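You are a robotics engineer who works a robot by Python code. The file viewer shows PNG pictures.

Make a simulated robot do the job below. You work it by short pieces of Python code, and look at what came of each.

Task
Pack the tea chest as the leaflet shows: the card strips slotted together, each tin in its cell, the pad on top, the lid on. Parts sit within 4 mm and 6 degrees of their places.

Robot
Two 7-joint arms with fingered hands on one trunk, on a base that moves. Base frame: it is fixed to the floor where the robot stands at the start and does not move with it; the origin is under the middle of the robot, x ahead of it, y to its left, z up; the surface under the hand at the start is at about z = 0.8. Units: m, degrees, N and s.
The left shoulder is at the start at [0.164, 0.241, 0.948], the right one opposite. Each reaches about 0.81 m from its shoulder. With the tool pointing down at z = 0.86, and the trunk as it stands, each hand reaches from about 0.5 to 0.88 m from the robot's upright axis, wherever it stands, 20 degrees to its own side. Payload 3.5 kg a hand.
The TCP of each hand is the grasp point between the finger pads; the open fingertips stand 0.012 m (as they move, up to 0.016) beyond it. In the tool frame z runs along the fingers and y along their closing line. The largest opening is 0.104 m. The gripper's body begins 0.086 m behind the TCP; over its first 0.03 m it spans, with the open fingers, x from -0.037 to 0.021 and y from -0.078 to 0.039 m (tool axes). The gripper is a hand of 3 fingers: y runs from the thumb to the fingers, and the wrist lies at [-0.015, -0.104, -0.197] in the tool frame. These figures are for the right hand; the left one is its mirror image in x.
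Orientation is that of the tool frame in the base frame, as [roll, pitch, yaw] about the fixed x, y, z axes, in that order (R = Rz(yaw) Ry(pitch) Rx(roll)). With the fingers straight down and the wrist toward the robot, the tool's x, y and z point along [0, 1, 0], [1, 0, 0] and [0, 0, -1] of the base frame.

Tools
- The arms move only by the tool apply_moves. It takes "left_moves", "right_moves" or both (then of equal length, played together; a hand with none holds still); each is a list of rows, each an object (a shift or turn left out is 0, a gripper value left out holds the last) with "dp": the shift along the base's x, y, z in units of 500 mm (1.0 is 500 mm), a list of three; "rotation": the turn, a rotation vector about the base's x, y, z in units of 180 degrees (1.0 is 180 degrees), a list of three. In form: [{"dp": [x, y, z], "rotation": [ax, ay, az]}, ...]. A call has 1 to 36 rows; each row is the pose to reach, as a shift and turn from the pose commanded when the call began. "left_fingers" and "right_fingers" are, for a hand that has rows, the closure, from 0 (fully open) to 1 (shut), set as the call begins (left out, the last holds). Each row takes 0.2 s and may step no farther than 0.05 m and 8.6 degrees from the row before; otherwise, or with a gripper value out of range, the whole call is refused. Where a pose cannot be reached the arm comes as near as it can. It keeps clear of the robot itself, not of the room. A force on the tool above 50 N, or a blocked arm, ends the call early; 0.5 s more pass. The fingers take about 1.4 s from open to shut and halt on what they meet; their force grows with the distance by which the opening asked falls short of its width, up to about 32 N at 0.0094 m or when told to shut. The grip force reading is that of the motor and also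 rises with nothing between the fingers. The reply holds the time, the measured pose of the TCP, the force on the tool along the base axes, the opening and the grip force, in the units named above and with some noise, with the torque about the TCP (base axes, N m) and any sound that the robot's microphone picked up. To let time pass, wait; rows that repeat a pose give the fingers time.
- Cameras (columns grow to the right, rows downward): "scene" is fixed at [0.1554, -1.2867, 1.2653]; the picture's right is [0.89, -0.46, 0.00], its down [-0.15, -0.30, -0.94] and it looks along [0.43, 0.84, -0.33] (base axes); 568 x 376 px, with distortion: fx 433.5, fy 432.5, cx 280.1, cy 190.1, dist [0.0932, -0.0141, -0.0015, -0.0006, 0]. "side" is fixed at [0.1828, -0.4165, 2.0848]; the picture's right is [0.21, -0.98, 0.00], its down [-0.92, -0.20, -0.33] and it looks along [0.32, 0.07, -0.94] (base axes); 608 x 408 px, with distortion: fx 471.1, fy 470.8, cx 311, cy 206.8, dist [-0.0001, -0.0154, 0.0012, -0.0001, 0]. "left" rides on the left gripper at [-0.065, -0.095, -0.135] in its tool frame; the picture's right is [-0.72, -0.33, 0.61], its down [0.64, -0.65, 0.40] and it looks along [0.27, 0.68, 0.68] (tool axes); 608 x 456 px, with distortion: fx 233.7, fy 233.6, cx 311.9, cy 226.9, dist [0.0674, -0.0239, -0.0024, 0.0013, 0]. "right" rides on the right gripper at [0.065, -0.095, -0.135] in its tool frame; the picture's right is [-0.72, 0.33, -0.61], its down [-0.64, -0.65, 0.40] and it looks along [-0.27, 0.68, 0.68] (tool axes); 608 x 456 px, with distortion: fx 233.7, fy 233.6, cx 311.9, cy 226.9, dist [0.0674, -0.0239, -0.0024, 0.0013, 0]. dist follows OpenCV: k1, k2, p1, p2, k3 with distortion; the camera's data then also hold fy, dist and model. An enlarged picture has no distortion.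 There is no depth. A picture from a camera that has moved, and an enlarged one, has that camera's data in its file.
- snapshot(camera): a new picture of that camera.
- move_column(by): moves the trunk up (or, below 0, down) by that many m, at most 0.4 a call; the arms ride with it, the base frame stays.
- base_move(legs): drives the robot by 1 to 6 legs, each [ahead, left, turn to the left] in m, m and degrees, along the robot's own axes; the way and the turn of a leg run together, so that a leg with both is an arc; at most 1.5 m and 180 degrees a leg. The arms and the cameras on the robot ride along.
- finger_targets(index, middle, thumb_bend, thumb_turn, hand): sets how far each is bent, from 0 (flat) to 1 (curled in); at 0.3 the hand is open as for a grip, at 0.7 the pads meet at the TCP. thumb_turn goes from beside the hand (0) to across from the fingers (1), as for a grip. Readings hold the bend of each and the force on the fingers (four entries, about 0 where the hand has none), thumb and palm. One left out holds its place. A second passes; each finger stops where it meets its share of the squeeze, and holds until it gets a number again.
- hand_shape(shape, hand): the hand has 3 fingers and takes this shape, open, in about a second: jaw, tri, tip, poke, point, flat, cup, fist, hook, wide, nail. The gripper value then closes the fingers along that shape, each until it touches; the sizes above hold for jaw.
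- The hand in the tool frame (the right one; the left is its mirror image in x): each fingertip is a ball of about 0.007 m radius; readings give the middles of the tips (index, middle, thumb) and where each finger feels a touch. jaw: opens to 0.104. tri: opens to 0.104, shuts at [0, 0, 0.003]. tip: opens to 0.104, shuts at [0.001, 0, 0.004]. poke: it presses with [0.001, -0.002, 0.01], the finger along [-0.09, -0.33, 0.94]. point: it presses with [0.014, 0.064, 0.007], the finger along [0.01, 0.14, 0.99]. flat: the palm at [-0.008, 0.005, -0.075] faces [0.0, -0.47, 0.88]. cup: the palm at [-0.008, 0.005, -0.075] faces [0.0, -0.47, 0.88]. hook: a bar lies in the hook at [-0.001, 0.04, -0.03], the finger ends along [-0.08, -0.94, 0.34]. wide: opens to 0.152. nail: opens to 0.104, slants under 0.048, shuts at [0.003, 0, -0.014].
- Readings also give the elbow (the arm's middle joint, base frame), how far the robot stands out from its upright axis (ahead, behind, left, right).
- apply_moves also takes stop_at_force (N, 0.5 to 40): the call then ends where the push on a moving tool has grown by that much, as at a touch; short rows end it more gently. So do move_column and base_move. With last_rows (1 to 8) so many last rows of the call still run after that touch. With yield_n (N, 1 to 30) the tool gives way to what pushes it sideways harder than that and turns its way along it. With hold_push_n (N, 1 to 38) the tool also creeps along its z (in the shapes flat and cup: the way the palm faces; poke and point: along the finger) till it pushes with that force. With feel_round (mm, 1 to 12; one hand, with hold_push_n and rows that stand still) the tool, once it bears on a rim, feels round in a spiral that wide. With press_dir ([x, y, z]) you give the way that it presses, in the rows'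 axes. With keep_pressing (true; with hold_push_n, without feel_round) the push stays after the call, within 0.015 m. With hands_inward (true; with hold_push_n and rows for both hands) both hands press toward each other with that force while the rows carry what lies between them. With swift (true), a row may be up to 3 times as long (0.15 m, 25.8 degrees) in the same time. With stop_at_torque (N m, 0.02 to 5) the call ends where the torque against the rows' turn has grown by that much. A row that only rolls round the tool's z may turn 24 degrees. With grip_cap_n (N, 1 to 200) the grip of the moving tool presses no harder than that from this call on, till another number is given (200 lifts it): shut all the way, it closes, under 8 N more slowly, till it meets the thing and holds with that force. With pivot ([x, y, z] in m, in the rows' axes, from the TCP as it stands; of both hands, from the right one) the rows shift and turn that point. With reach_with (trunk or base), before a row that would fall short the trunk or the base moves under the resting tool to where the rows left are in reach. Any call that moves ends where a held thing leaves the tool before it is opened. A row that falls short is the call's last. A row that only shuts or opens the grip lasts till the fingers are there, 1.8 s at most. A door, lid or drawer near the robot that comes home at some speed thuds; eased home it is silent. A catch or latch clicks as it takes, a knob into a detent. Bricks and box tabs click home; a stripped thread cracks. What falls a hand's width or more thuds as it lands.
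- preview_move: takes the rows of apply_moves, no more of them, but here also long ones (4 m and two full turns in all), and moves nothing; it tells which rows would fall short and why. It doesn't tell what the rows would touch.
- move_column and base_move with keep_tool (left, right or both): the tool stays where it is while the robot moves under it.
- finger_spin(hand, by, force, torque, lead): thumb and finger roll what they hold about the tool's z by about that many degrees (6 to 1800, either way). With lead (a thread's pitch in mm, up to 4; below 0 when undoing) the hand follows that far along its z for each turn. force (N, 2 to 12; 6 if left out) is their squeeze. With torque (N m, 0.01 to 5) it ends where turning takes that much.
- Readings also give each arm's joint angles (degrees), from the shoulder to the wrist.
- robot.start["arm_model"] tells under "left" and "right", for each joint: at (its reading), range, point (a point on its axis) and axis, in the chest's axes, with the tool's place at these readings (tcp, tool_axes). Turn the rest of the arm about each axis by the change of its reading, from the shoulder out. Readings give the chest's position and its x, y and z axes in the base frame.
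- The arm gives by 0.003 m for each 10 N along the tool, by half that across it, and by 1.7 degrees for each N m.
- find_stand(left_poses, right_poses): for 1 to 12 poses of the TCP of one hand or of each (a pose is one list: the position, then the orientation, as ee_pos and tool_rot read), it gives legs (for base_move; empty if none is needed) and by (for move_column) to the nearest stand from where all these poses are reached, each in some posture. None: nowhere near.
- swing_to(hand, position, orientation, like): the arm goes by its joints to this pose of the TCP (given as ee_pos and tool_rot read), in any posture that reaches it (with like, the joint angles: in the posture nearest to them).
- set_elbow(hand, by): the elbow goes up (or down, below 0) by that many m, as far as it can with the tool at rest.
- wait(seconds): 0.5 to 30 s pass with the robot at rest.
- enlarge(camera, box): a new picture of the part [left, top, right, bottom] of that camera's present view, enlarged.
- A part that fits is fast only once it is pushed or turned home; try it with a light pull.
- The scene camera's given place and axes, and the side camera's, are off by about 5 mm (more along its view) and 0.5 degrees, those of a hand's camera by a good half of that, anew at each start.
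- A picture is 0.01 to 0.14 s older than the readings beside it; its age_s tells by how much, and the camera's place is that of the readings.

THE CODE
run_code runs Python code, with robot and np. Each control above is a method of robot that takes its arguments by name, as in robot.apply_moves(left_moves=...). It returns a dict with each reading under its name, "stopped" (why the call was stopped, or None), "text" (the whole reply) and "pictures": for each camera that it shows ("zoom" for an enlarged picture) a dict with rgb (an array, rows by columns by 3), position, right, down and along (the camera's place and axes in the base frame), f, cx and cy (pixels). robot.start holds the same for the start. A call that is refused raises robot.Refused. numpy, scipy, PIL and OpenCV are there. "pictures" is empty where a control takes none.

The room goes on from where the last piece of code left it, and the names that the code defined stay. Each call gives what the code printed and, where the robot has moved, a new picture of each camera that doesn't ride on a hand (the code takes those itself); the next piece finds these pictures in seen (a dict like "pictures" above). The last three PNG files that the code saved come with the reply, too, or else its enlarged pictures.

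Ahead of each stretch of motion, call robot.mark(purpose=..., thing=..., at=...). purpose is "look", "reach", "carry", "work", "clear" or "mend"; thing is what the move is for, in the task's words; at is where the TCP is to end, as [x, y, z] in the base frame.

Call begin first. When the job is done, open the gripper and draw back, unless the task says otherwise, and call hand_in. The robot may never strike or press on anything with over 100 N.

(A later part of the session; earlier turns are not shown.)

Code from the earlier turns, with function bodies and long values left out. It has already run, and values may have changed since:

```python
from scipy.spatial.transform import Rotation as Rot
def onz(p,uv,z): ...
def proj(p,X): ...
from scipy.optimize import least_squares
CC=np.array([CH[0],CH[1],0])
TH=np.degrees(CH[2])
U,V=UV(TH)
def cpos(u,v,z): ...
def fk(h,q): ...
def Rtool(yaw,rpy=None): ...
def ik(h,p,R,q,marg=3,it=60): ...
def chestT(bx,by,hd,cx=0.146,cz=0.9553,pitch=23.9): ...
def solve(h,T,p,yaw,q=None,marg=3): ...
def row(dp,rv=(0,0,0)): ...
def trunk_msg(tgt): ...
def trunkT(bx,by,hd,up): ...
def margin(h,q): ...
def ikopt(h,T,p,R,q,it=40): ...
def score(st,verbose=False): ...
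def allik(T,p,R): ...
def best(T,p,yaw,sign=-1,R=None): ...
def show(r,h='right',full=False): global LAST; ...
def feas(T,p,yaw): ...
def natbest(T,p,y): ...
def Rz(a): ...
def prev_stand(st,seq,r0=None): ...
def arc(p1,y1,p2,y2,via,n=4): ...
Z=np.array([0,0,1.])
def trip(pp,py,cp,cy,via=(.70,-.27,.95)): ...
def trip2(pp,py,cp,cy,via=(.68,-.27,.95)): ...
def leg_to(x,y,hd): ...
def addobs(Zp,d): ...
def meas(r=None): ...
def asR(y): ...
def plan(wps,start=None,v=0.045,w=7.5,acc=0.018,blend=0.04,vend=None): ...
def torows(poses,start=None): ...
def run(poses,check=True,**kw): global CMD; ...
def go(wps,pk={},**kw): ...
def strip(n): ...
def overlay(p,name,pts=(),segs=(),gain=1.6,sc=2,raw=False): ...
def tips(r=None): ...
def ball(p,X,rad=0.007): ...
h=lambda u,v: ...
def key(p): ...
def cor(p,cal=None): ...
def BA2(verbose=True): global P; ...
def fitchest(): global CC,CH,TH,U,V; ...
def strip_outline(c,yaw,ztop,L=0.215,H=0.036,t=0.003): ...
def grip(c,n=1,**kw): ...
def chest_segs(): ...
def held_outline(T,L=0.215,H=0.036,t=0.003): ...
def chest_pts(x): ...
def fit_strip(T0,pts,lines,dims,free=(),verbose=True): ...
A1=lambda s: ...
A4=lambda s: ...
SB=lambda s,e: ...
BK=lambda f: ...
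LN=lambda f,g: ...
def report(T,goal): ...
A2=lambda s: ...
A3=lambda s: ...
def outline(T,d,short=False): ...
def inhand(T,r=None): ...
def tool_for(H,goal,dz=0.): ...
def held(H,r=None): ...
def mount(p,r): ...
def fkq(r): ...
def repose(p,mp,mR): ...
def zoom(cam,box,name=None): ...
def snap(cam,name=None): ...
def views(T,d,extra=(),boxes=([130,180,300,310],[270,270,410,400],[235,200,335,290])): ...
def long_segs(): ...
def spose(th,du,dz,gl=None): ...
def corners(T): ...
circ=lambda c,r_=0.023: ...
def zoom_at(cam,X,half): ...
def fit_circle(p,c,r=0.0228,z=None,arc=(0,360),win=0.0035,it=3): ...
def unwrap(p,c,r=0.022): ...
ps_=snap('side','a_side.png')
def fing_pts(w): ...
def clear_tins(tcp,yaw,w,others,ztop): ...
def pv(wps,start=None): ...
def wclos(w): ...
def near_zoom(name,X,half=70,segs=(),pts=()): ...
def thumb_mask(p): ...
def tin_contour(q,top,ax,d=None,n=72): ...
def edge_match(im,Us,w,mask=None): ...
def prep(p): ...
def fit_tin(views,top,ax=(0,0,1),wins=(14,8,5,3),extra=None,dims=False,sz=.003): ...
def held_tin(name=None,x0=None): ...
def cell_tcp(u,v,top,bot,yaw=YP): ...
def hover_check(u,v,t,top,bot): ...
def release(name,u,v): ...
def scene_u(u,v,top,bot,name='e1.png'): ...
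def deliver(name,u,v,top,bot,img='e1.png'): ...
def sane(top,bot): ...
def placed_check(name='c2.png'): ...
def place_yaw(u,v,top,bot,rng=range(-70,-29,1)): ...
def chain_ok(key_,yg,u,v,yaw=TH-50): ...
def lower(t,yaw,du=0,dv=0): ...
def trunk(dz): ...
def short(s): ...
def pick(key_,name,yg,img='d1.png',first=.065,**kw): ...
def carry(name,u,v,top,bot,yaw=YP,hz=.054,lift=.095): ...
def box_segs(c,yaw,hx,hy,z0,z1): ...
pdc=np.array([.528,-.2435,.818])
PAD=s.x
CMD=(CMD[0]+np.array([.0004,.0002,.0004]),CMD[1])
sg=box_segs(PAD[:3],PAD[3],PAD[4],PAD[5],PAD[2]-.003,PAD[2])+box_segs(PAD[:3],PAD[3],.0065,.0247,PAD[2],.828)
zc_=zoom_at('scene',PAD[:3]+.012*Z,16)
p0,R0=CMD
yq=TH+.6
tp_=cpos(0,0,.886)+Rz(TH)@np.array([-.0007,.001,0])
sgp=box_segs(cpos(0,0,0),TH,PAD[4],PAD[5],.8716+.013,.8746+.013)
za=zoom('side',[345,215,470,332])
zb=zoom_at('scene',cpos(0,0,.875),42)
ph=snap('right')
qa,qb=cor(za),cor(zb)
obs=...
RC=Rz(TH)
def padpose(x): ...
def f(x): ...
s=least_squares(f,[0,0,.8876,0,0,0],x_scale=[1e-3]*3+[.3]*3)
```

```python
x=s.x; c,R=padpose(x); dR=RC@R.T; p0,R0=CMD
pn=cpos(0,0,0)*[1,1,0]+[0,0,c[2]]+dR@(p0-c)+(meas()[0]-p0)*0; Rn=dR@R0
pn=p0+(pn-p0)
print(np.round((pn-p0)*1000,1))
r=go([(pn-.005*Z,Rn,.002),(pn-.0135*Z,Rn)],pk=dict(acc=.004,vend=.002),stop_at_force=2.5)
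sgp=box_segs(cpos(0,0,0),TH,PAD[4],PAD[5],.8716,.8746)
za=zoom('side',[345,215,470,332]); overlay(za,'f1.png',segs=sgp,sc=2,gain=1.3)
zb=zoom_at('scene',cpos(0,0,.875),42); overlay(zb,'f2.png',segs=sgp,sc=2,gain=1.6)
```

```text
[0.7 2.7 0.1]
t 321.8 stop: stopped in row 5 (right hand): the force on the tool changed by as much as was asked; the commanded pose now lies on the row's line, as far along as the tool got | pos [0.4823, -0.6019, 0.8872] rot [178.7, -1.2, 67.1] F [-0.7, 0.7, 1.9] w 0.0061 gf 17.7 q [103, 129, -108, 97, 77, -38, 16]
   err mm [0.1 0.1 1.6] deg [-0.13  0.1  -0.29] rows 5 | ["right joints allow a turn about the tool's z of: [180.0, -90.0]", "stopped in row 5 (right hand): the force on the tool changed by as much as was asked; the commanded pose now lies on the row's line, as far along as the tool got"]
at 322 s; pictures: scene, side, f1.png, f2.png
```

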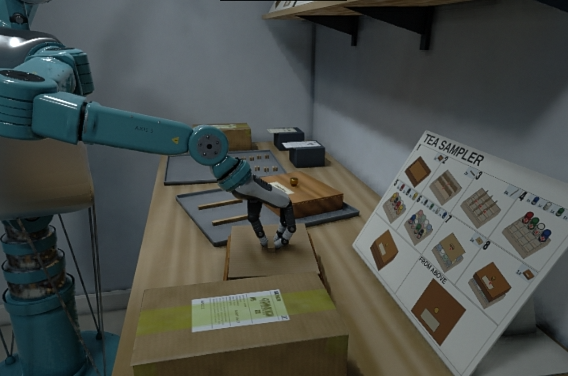

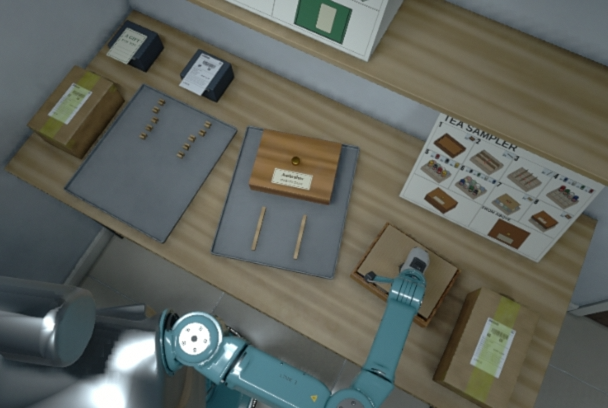

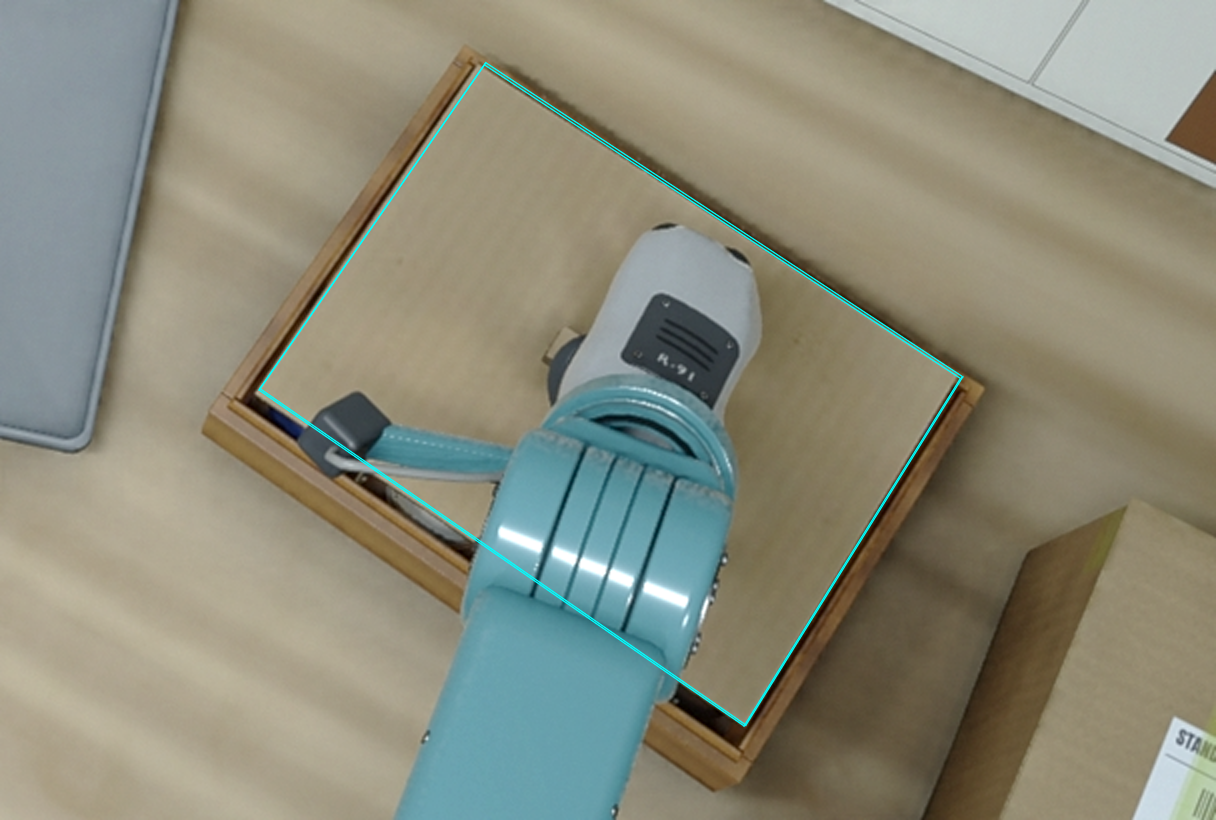

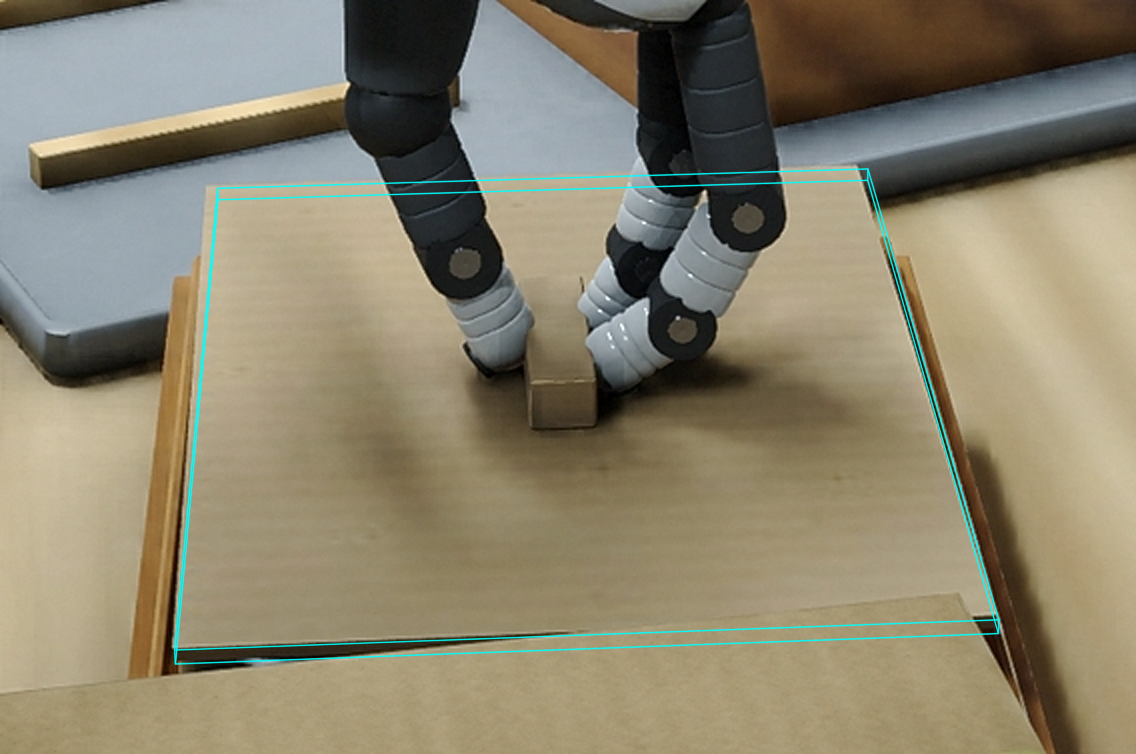

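```python
lc=np.array([.7285,-.2488,.851])
sl=box_segs(lc,.4,.0901,.1175,.8043,.851)+[circ(np.array([.728,-.248,.873]),.009)]
za=zoom_at('side',lc-.02*Z,48); overlay(za,'f1.png',segs=sl,sc=2,gain=1.3)
zb=zoom_at('scene',lc-.02*Z,38); overlay(zb,'f2.png',segs=sl,sc=2,gain=1.8)
zk=zoom_at('scene',lc+.012*Z,9); overlay(zk,'f3.png',segs=sl,sc=1.5,gain=1.8)
zk2=zoom_at('side',lc+.012*Z,10)
```

```text
at 322 s; pictures: f1.png, f2.png, f3.png
```

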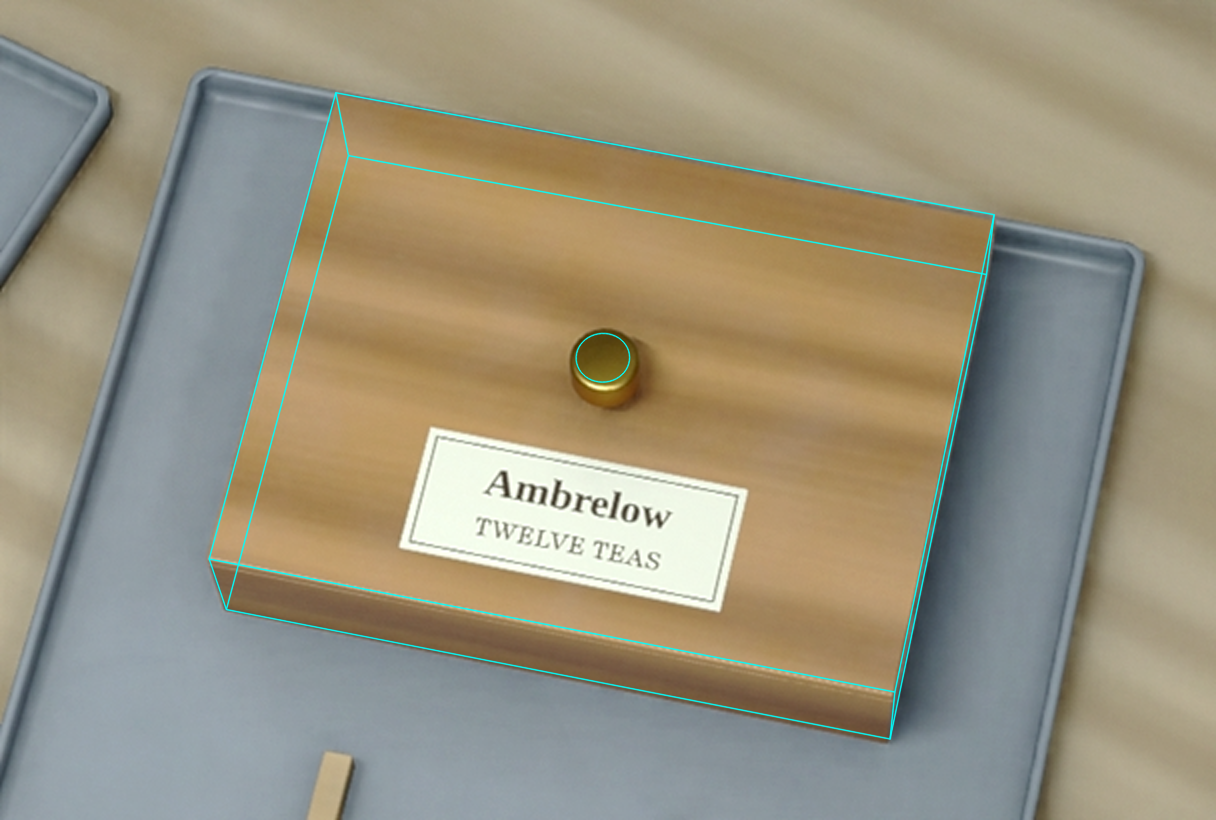

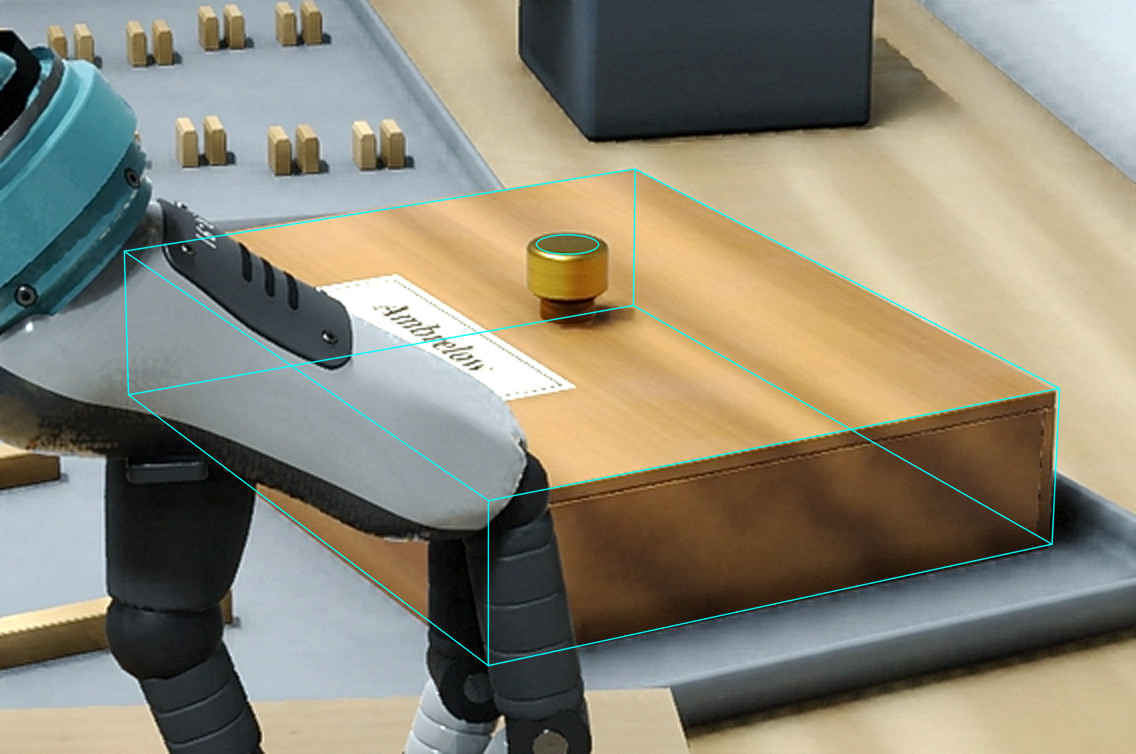

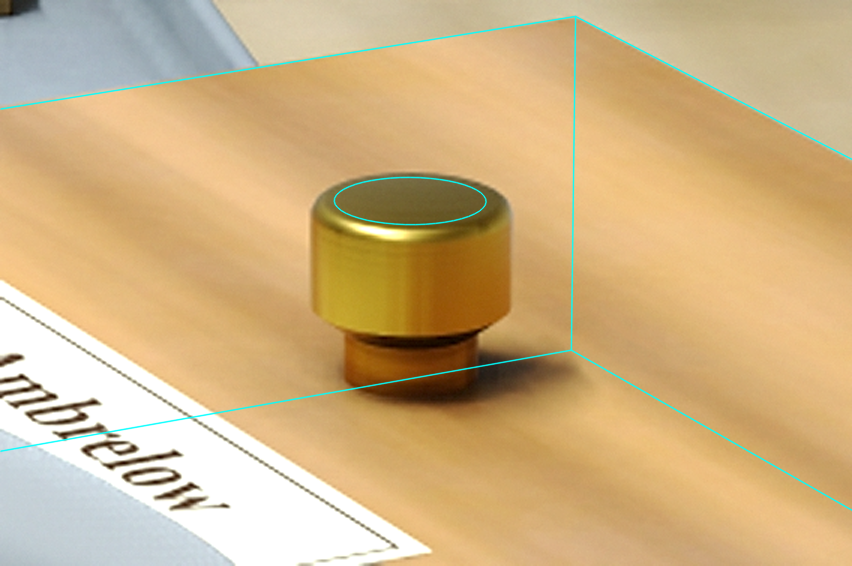

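```python
CMD=(CMD[0],Rz(.3)@CMD[1]); p0,R0=CMD
robot.mark(purpose='clear',thing='pad',at=[float(x) for x in p0+.04*Z])
r=run([(p0+.001*Z,R0)],right_fingers=wclos(.026))
kn=np.array([.7282,-.2484,.873]); yk=-15
gk=kn+[0,0,-.004]+Rtool(yk)@np.array([.0012,-.0005,0])
robot.mark(purpose='reach',thing='lid',at=[float(x) for x in gk])
r=go([(p0+.05*Z,R0,.03),([.63,-.43,.935],-19,.15),(gk+.05*Z,yk,.03),(gk,yk)],pk=dict(acc=.01,vend=.004),right_fingers=wclos(.046))
zk=zoom_at('scene',lc+.02*Z,14); overlay(zk,'f3.png',segs=sl,sc=1.5,gain=1.8)
zh=near_zoom('f4.png',kn,segs=[circ(kn-.002*Z,.012),circ(kn-.013*Z,.012)])
zc1=zoom('side',[345,215,470,332]); overlay(zc1,'f1.png',segs=sgp+chest_segs()[:1],sc=2,gain=1.3)
zc2=zoom_at('scene',cpos(0,0,.86),42)
```

```text
t 322.4 stop: None | pos [0.4825, -0.6013, 0.8893] rot [178.7, -1.2, 67.1] F [0.1, 1.4, -0.6] w 0.0081 gf 0.0 q [103, 129, -108, 97, 77, -38, 16]
   err mm [0.2 0.6 1.1] deg [ 0.  -0.  -0.3] rows 1 | ["right joints allow a turn about the tool's z of: [180.0, -90.0]"]
t 326.4 stop: None | pos [0.728, -0.2466, 0.8693] rot [-179.9, -0.1, 74.6] F [0.1, -0.4, -0.7] w 0.045 gf 0.1 q [92, 66, -101, 93, 48, -59, 77]
   err mm [-0.   0.5  0.3] deg [ 0.12  0.07 -0.4 ] rows 16 | ["right joints allow a turn about the tool's z of: [100.0, -40.0]"]
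at 326 s; pictures: scene, side, f3.png, f4.png, f1.png
```

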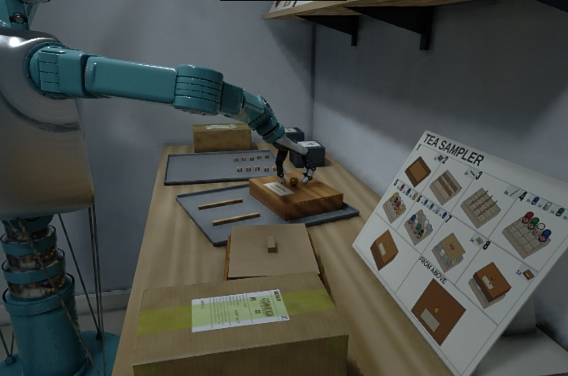

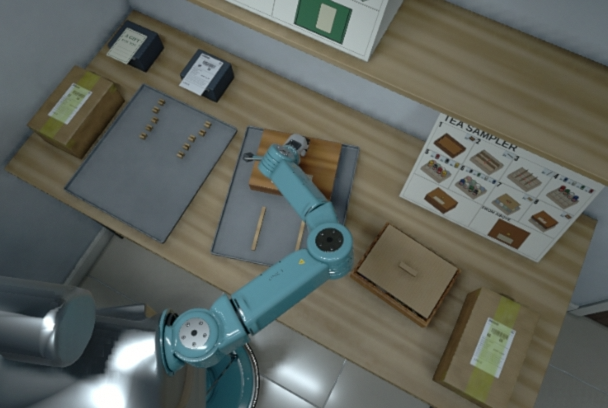

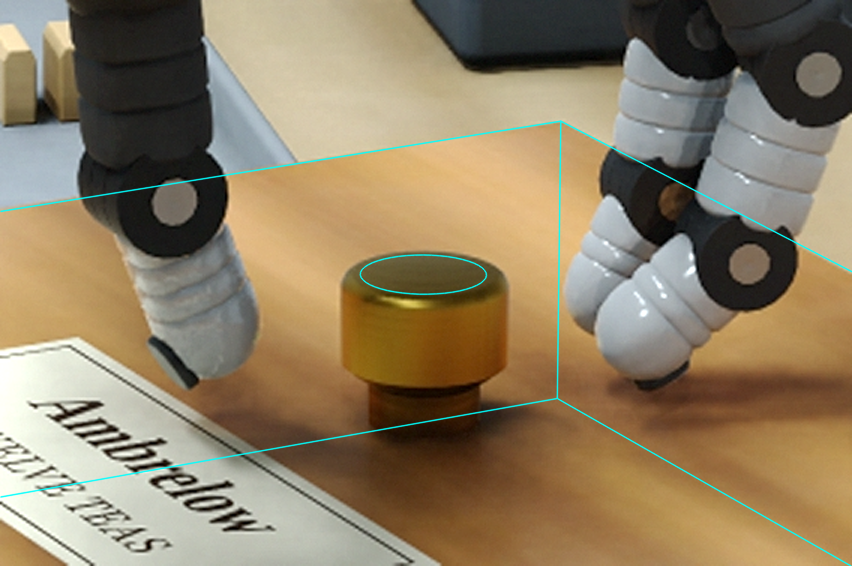

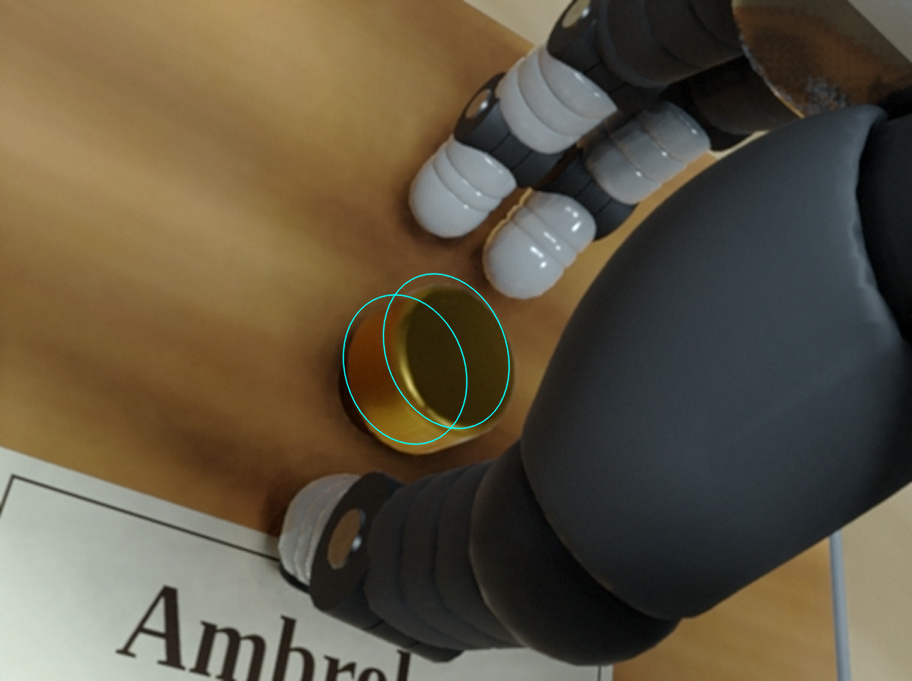

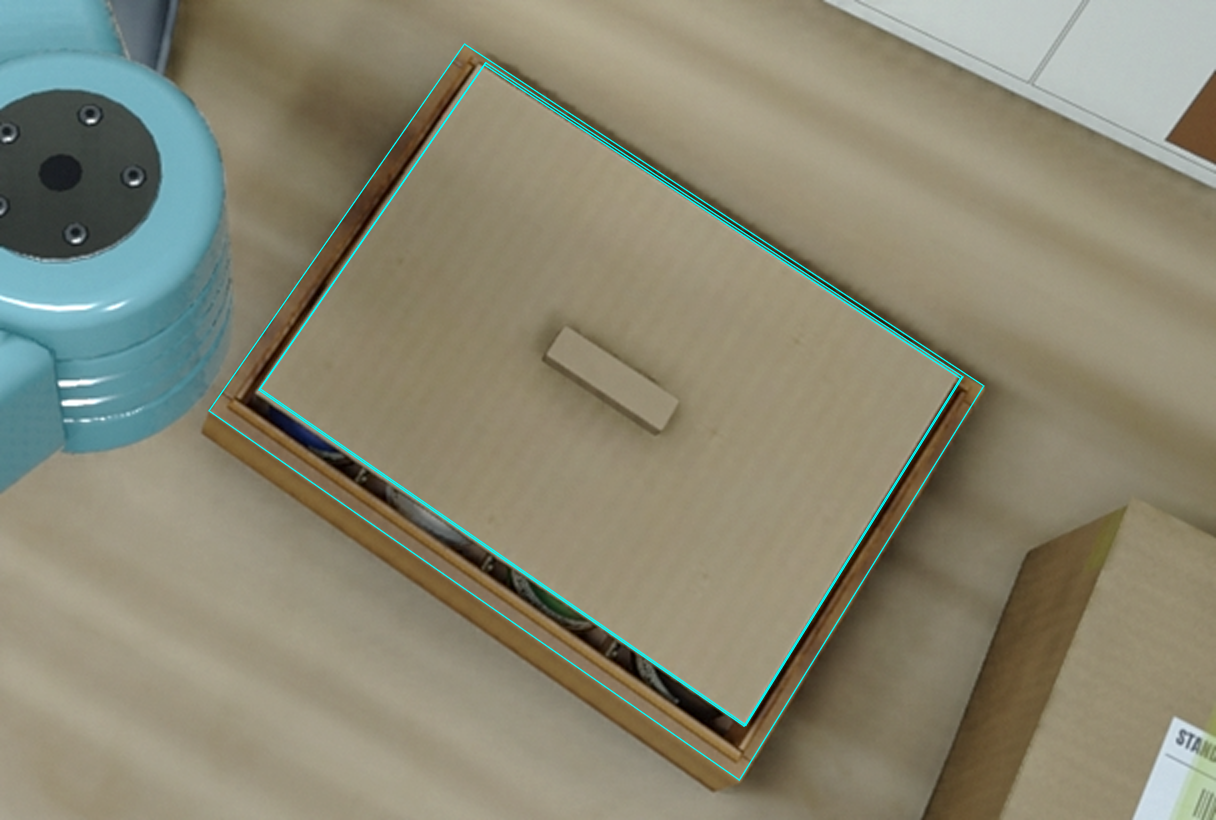

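```python
r=grip(1.0,n=4,grip_cap_n=28)
def fit_lines(views,x0,lines,wins=(6,4,2.5),n=40,scale=None,prior=None):
    """lines(x,i): list of (A,B) 3D segments seen in view i"""
    Q=[cor(p) for p,m in views]; IM=[prep(p) for p,m in views]; x=np.array(x0,float); tt=np.linspace(.04,.96,n)[:,None]
    uvs=lambda i,x:[proj(Q[i],A+(B-A)*tt) for A,B in lines(x,i)]
    for w in wins:
        M=[edge_match(IM[i],uvs(i,x),w,views[i][1]) for i in range(len(Q))]
        res=lambda x:np.concatenate([((np.vstack(uvs(i,x))-e)*N).sum(1)[ok] for i,(e,N,ok) in enumerate(M)]+([prior(x)] if prior else []))
        x=least_squares(res,x,loss='cauchy',f_scale=max(.35,w/8),x_scale=scale).x
    per=[]
    for i,(e,N,ok) in enumerate(M):
        rr=((np.vstack(uvs(i,x))-e)*N).sum(1).reshape(-1,n); o=ok.reshape(-1,n)
        per.append([(int(b.sum()),round(float(np.median(a[b])),2) if b.any() else None) for a,b in zip(rr,o)])
    return x,per
def rect(c,R,hx,hy,z): return {(i,j):c+R@np.array([i*hx,j*hy,z]) for i in(1,-1) for j in (1,-1)}
def chest_lines(x,i):
    c=cpos(x[0],x[1],0)*[1,1,0]; R=Rz(TH+x[2]); T=rect(c,R,x[3],x[4],x[5]); B=rect(c,R,x[3],x[4],.801)
    if i==0: return [(T[1,1],T[-1,1]),(T[1,-1],T[-1,-1]),(T[-1,1],T[-1,-1]),(T[1,1],T[1,-1]),(B[-1,1],B[-1,-1])]
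    return [(T[-1,1],T[-1,-1]),(T[1,1],T[1,-1])]
xc,per=fit_lines([(zc1,None),(zc2,None)],[0,0,0,.0901,.1175,.8454],chest_lines,wins=(3,2.5,2),scale=[1e-3,1e-3,.3,1e-3,1e-3,1e-3],prior=lambda x:[(x[5]-.8454)/.0005])
print(np.round(xc,4),per)
overlay(zc2,'f2.png',segs=[np.array(l) for l in chest_lines(xc,0)],sc=2,gain=2)
zk=zoom_at('scene',lc+.02*Z,14); overlay(zk,'f3.png',segs=sl,sc=1.5,gain=1.8)
```

```text
t 328.5 stop: None | pos [0.7279, -0.2469, 0.8688] rot [-179.9, -0.1, 74.6] F [0.0, 0.6, 0.0] w 0.0136 gf 19.7 q [92, 66, -101, 93, 48, -59, 77]
   tips [[0.007, 0.0122, 0.0035], [-0.0115, 0.0145, 0.0035], [0.0004, -0.0162, 0.0036]] ff [11.4, 8.4, 0.1, 0.0, 17.3, 0.0]
[-0.0002 -0.0002 -0.0399  0.0904  0.1182  0.8448] [[(38, 0.1), (40, 0.14), (40, 0.21), (3, 0.46), (40, -0.19)], [(33, 0.2), (38, 0.08)]]
at 328 s; pictures: scene, side, f2.png, f3.png
```

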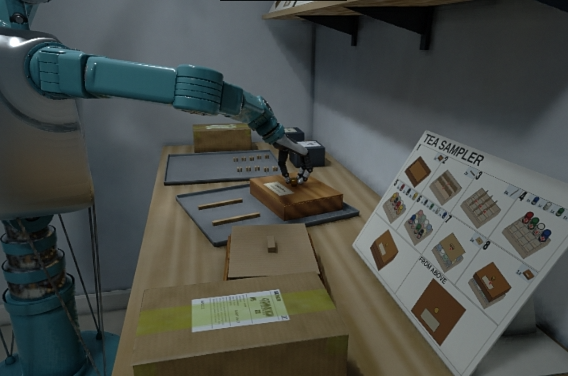

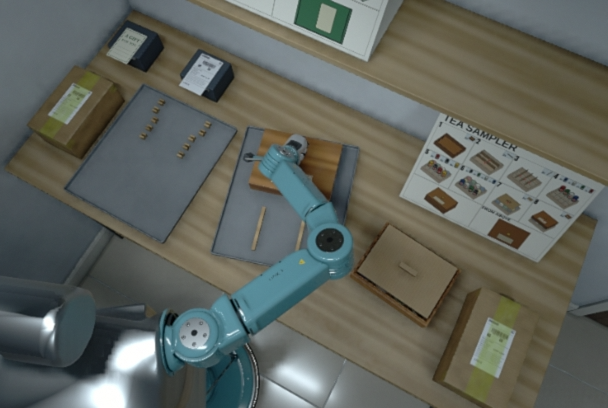

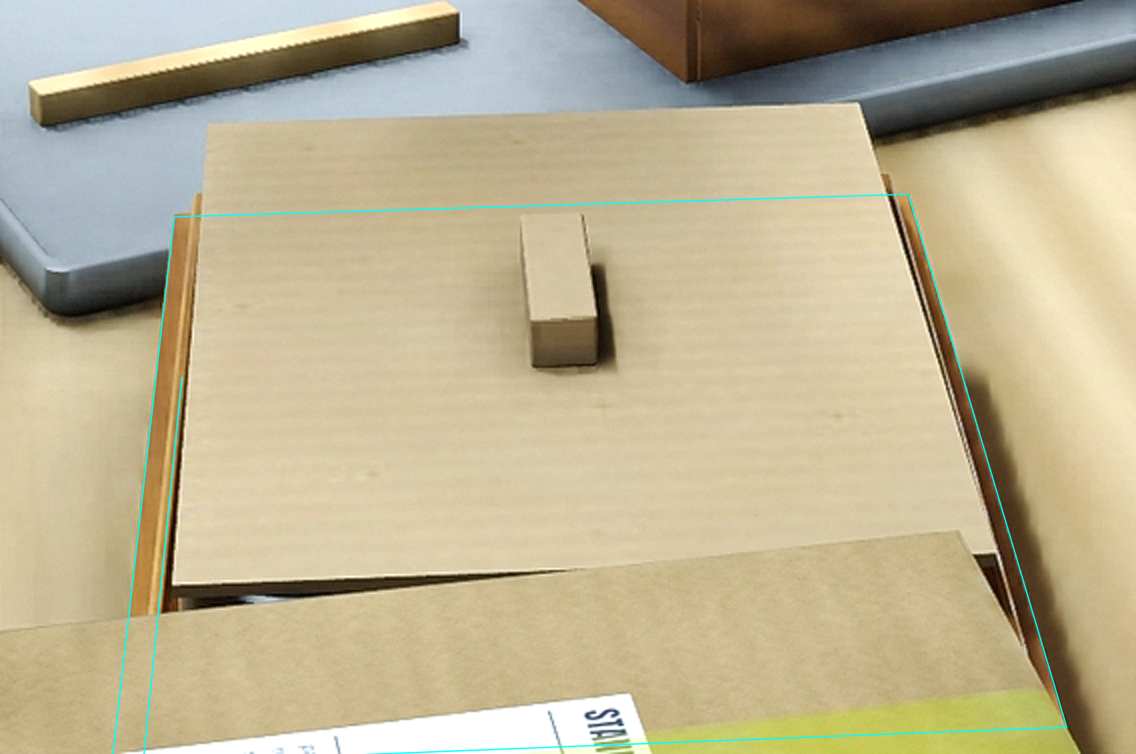

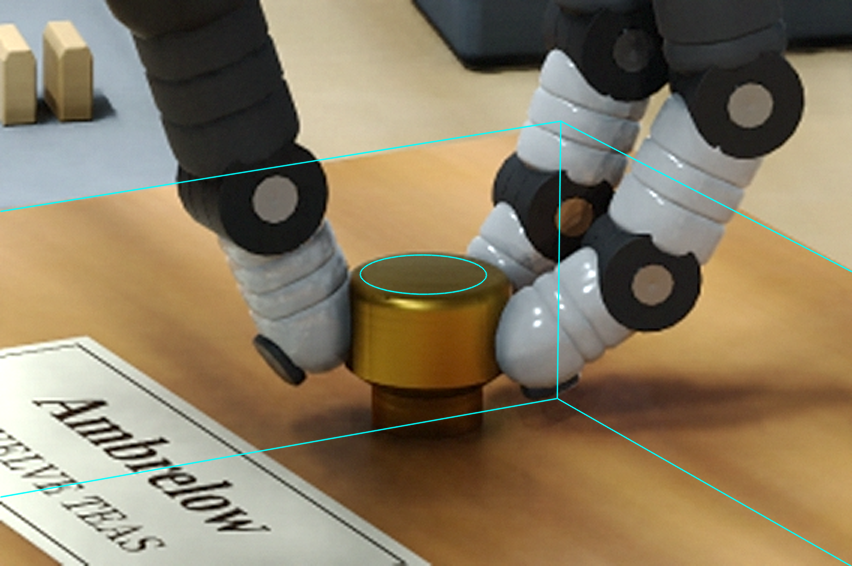

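```python
LD=dict(hx=.0904,hy=.1182,H=.0467)
def lid_pose(x): return np.array(x[:3]),Rz(x[5])@Rot.from_rotvec(np.radians([x[3],x[4],0])).as_matrix()
def lid_lines(x,i):
    c,R=lid_pose(x); hx,hy,H=(x[6:9] if len(x)>6 else (LD['hx'],LD['hy'],LD['H'])); T=rect(c,R,hx,hy,0); B=rect(c,R,hx,hy,-H)
    top=[(T[1,1],T[-1,1]),(T[1,-1],T[-1,-1]),(T[-1,1],T[-1,-1]),(T[1,1],T[1,-1])]
    if i==0: return top+[(B[-1,1],B[-1,-1])]
    if i==1: return top+[(B[-1,1],B[-1,-1]),(B[1,-1],B[-1,-1]),(T[1,-1],B[1,-1]),(T[-1,1],B[-1,1]),(T[-1,-1],B[-1,-1])]
SC=[1e-3]*3+[.3]*3
# size from the pictures taken before the grip
xl,per=fit_lines([(za,None),(zb,None)],[.7285,-.2488,.851,0,0,.4,.0904,.1182,.0467],lid_lines,wins=(4,3,2),scale=SC+[1e-3]*3,prior=lambda x:[x[3]/.05,x[4]/.05]); print(np.round(xl,4),per)
LD=dict(hx=xl[6],hy=xl[7],H=xl[8])
za1=zoom_at('side',lc-.02*Z,48); zb1=zoom_at('scene',lc-.02*Z,38)
xl1,per=fit_lines([(za1,None),(zb1,None)],xl[:6],lid_lines,wins=(5,3,2),scale=SC); print(np.round(xl1,4),per)
overlay(zb1,'f2.png',segs=[np.array(l) for l in lid_lines(xl1,1)],sc=2,gain=1.8)
print('leaflet corner',onz(cor(ps_),(401,196),.801),(onz(cor(ps_),(401,196),.801)-CC)@np.array([U,V]).T)
```

```text
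[ 0.727  -0.2497  0.8515  0.0068 -0.0012  0.0191  0.0899  0.1184  0.0469] [[(40, -0.06), (32, -0.04), (40, -0.1), (22, -0.16), (40, -0.11)], [(35, -0.23), (38, -0.26), (0, None), (40, -0.13), (30, 0.18), (38, 0.24), (40, 0.47), (3, -0.02), (19, 0.0)]]
[ 0.7285 -0.25    0.8512  0.0182  0.2791 -0.4699] [[(33, -0.38), (25, -0.37), (19, 0.37), (18, -0.61), (20, 0.38)], [(35, 0.23), (40, 0.09), (17, 0.8), (31, 0.4), (18, 0.84), (40, 0.13), (3, 0.87), (40, -0.15), (38, -0.04)]]
leaflet corner [ 0.7114 -0.5662  0.801 ] [0.1949 0.1279]
at 328 s; pictures: f2.png
```

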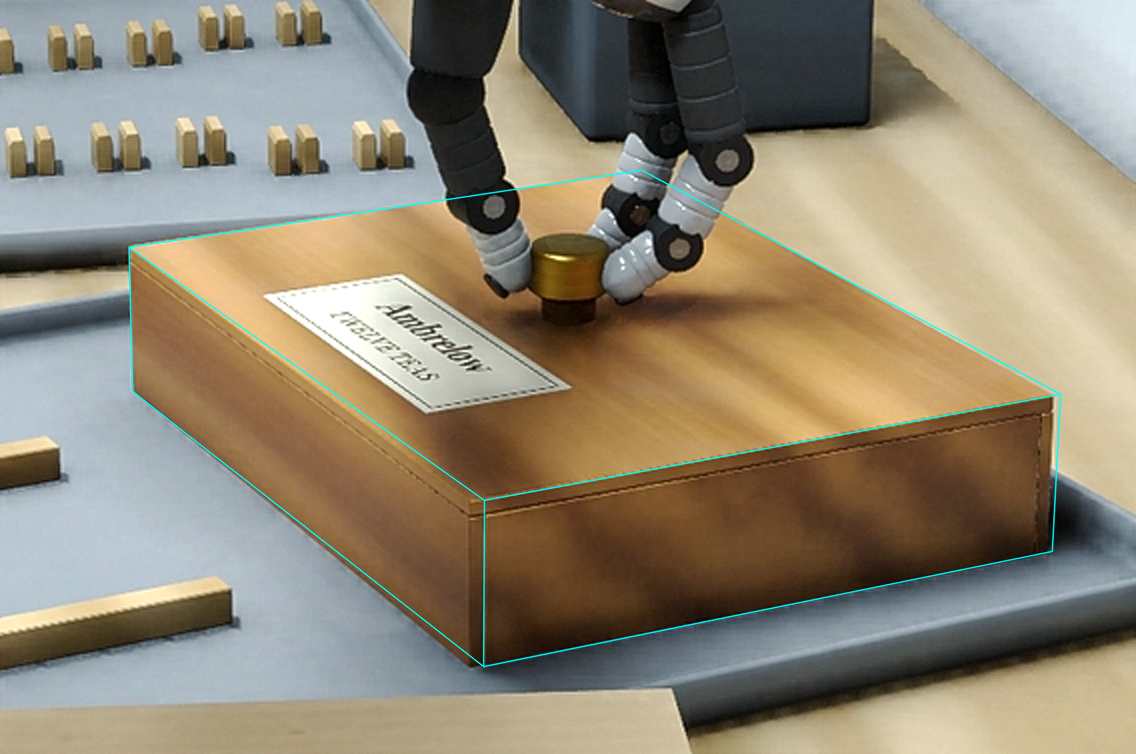

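```python
LD=dict(hx=.0902,hy=.1183,H=.0469)
p0,R0=CMD; l0=np.array([.7275,-.2497,.8512]); dy=TH-.04+.8
CH0=cpos(-.0002,-.0002,0)*[1,1,0]
tl=CH0+[0,0,.845+LD['H']]+Rz(dy)@(p0-l0); Rl=Rz(dy)@R0; print(tl)
robot.mark(purpose='carry',thing='lid',at=[float(x) for x in tl])
r=go([(p0+.065*Z,R0,.035),(cpos(.055,.31,.972),Rz(dy*.3)@R0,.06),(tl+.068*Z,Rl,.025),(tl+.037*Z,Rl)],pk=dict(acc=.006,vend=.003,v=.035))
x0=np.r_[CH0[:2],.845+LD['H']+.037,0,0,TH]
def lid_views(x,n1='f1.png',n2='f2.png'):
    a=zoom('side',[345,210,480,332]); b=zoom_at('scene',cpos(0,0,x[2]-.03),46)
    for p,n,i in ((a,n1,0),(b,n2,1)): overlay(p,n,segs=[np.array(l) for l in lid_lines(x,i)],sc=2,gain=1.7)
    return a,b
za,zb=lid_views(x0)
```

```text
[ 0.4829 -0.6038  0.9097]
t 330.4 stop: stopped in row 8 (right hand): the held thing left the tool; the commanded pose is now the measured one | pos [0.7053, -0.2828, 0.949] rot [179.7, -0.1, 71.8] F [0.4, 0.5, 0.3] w 0.0 gf 14.4 q [100, 77, -96, 103, 54, -70, 71]
   err mm [222.4 321.    2.3] deg [-0.05 -0.31 19.52] rows 21 | ["right joints allow a turn about the tool's z of: [120.0, -120.0]", 'stopped in row 8 (right hand): the held thing left the tool; the commanded pose is now the measured one']
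at 330 s; pictures: scene, side, f1.png, f2.png
```

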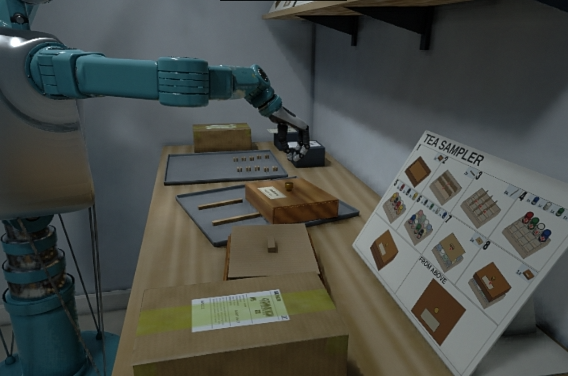

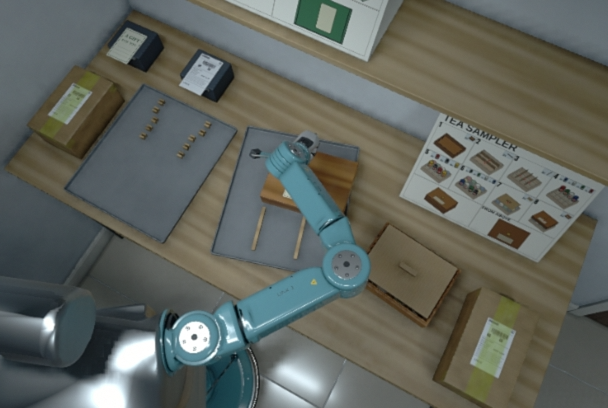

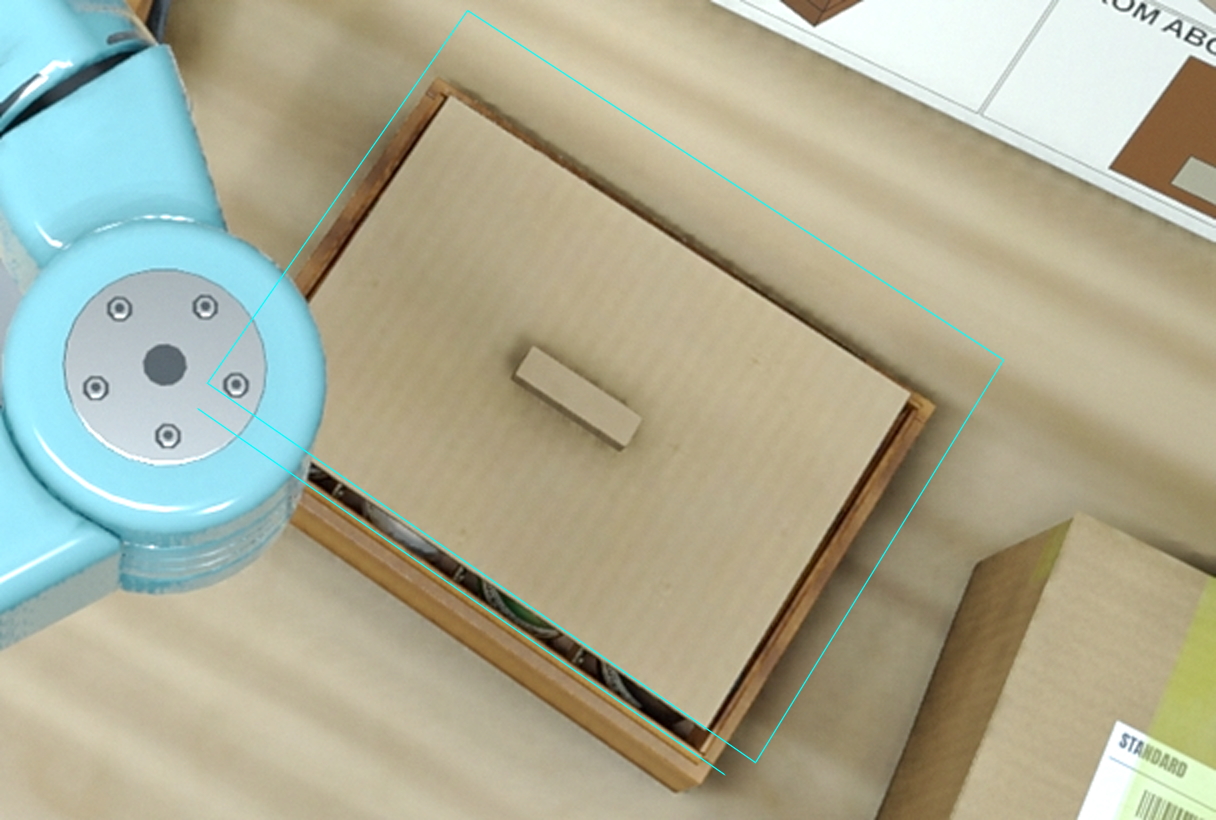

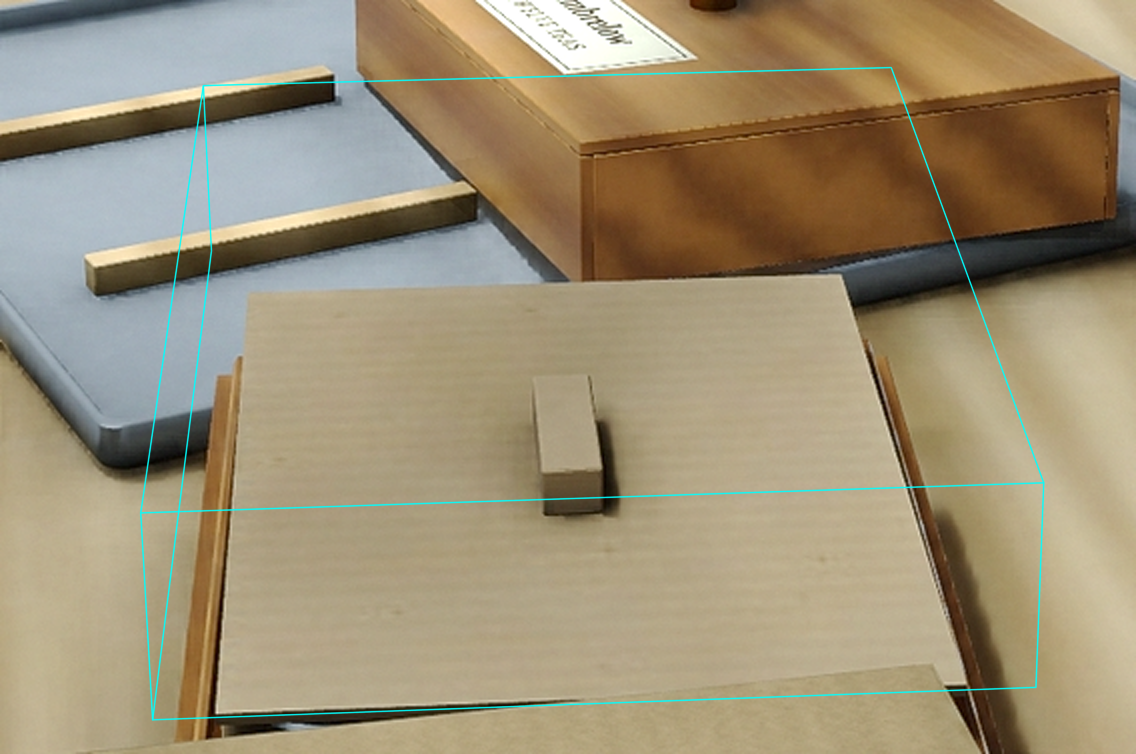

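```python
print(LAST['text'][-600:]); print(LAST['right_fingertips'])
za=zoom('side',[205,110,385,290],'g1.png'); zb=zoom_at('scene',np.array([.70,-.29,.835]),42); ph=snap('right')
xg=np.array([.705,-.29,.854,-1.5,0,-3])
overlay(zb,'g2.png',segs=[np.array(l) for l in lid_lines(xg,1)],sc=2,gain=1.8)
overlay(ph,'g3.png',segs=[np.array(l) for l in lid_lines(xg,0)],sc=2,gain=1.3)
overlay(za,'g1.png',segs=[np.array(l) for l in lid_lines(xg,0)],sc=2,gain=1.3)
```

```text
0.0044], [-0.0115, 0.0057, 0.0036], [-0.0005, -0.0057, 0.0034]]
right_joint angles: [99.7, 76.6, -96.1, 102.8, 53.9, -69.5, 71.0]
right_elbow: [0.3782, -0.4378, 1.1692]
right joints allow a turn about the tool's z of: [120.0, -120.0]
trunk travel left (down, up): [-0.271, 0.483]
robot x, y, heading: [0.0495, 0.007, 18.6]
stands out: [0.572, 0.24, 0.301, 0.589]
chest position: [0.1041, 0.0249, 1.1771]
chest axes: [[0.9375, 0.3121, -0.1543], [-0.316, 0.9488, -0.0009], [0.1461, 0.0495, 0.988]]
stopped in row 8 (right hand): the held thing left the tool; the commanded pose is now the measured one
[[0.0052, 0.0062, 0.0044], [-0.0115, 0.0057, 0.0036], [-0.0005, -0.0057, 0.0034]]
at 330 s; pictures: g2.png, g3.png, g1.png
```

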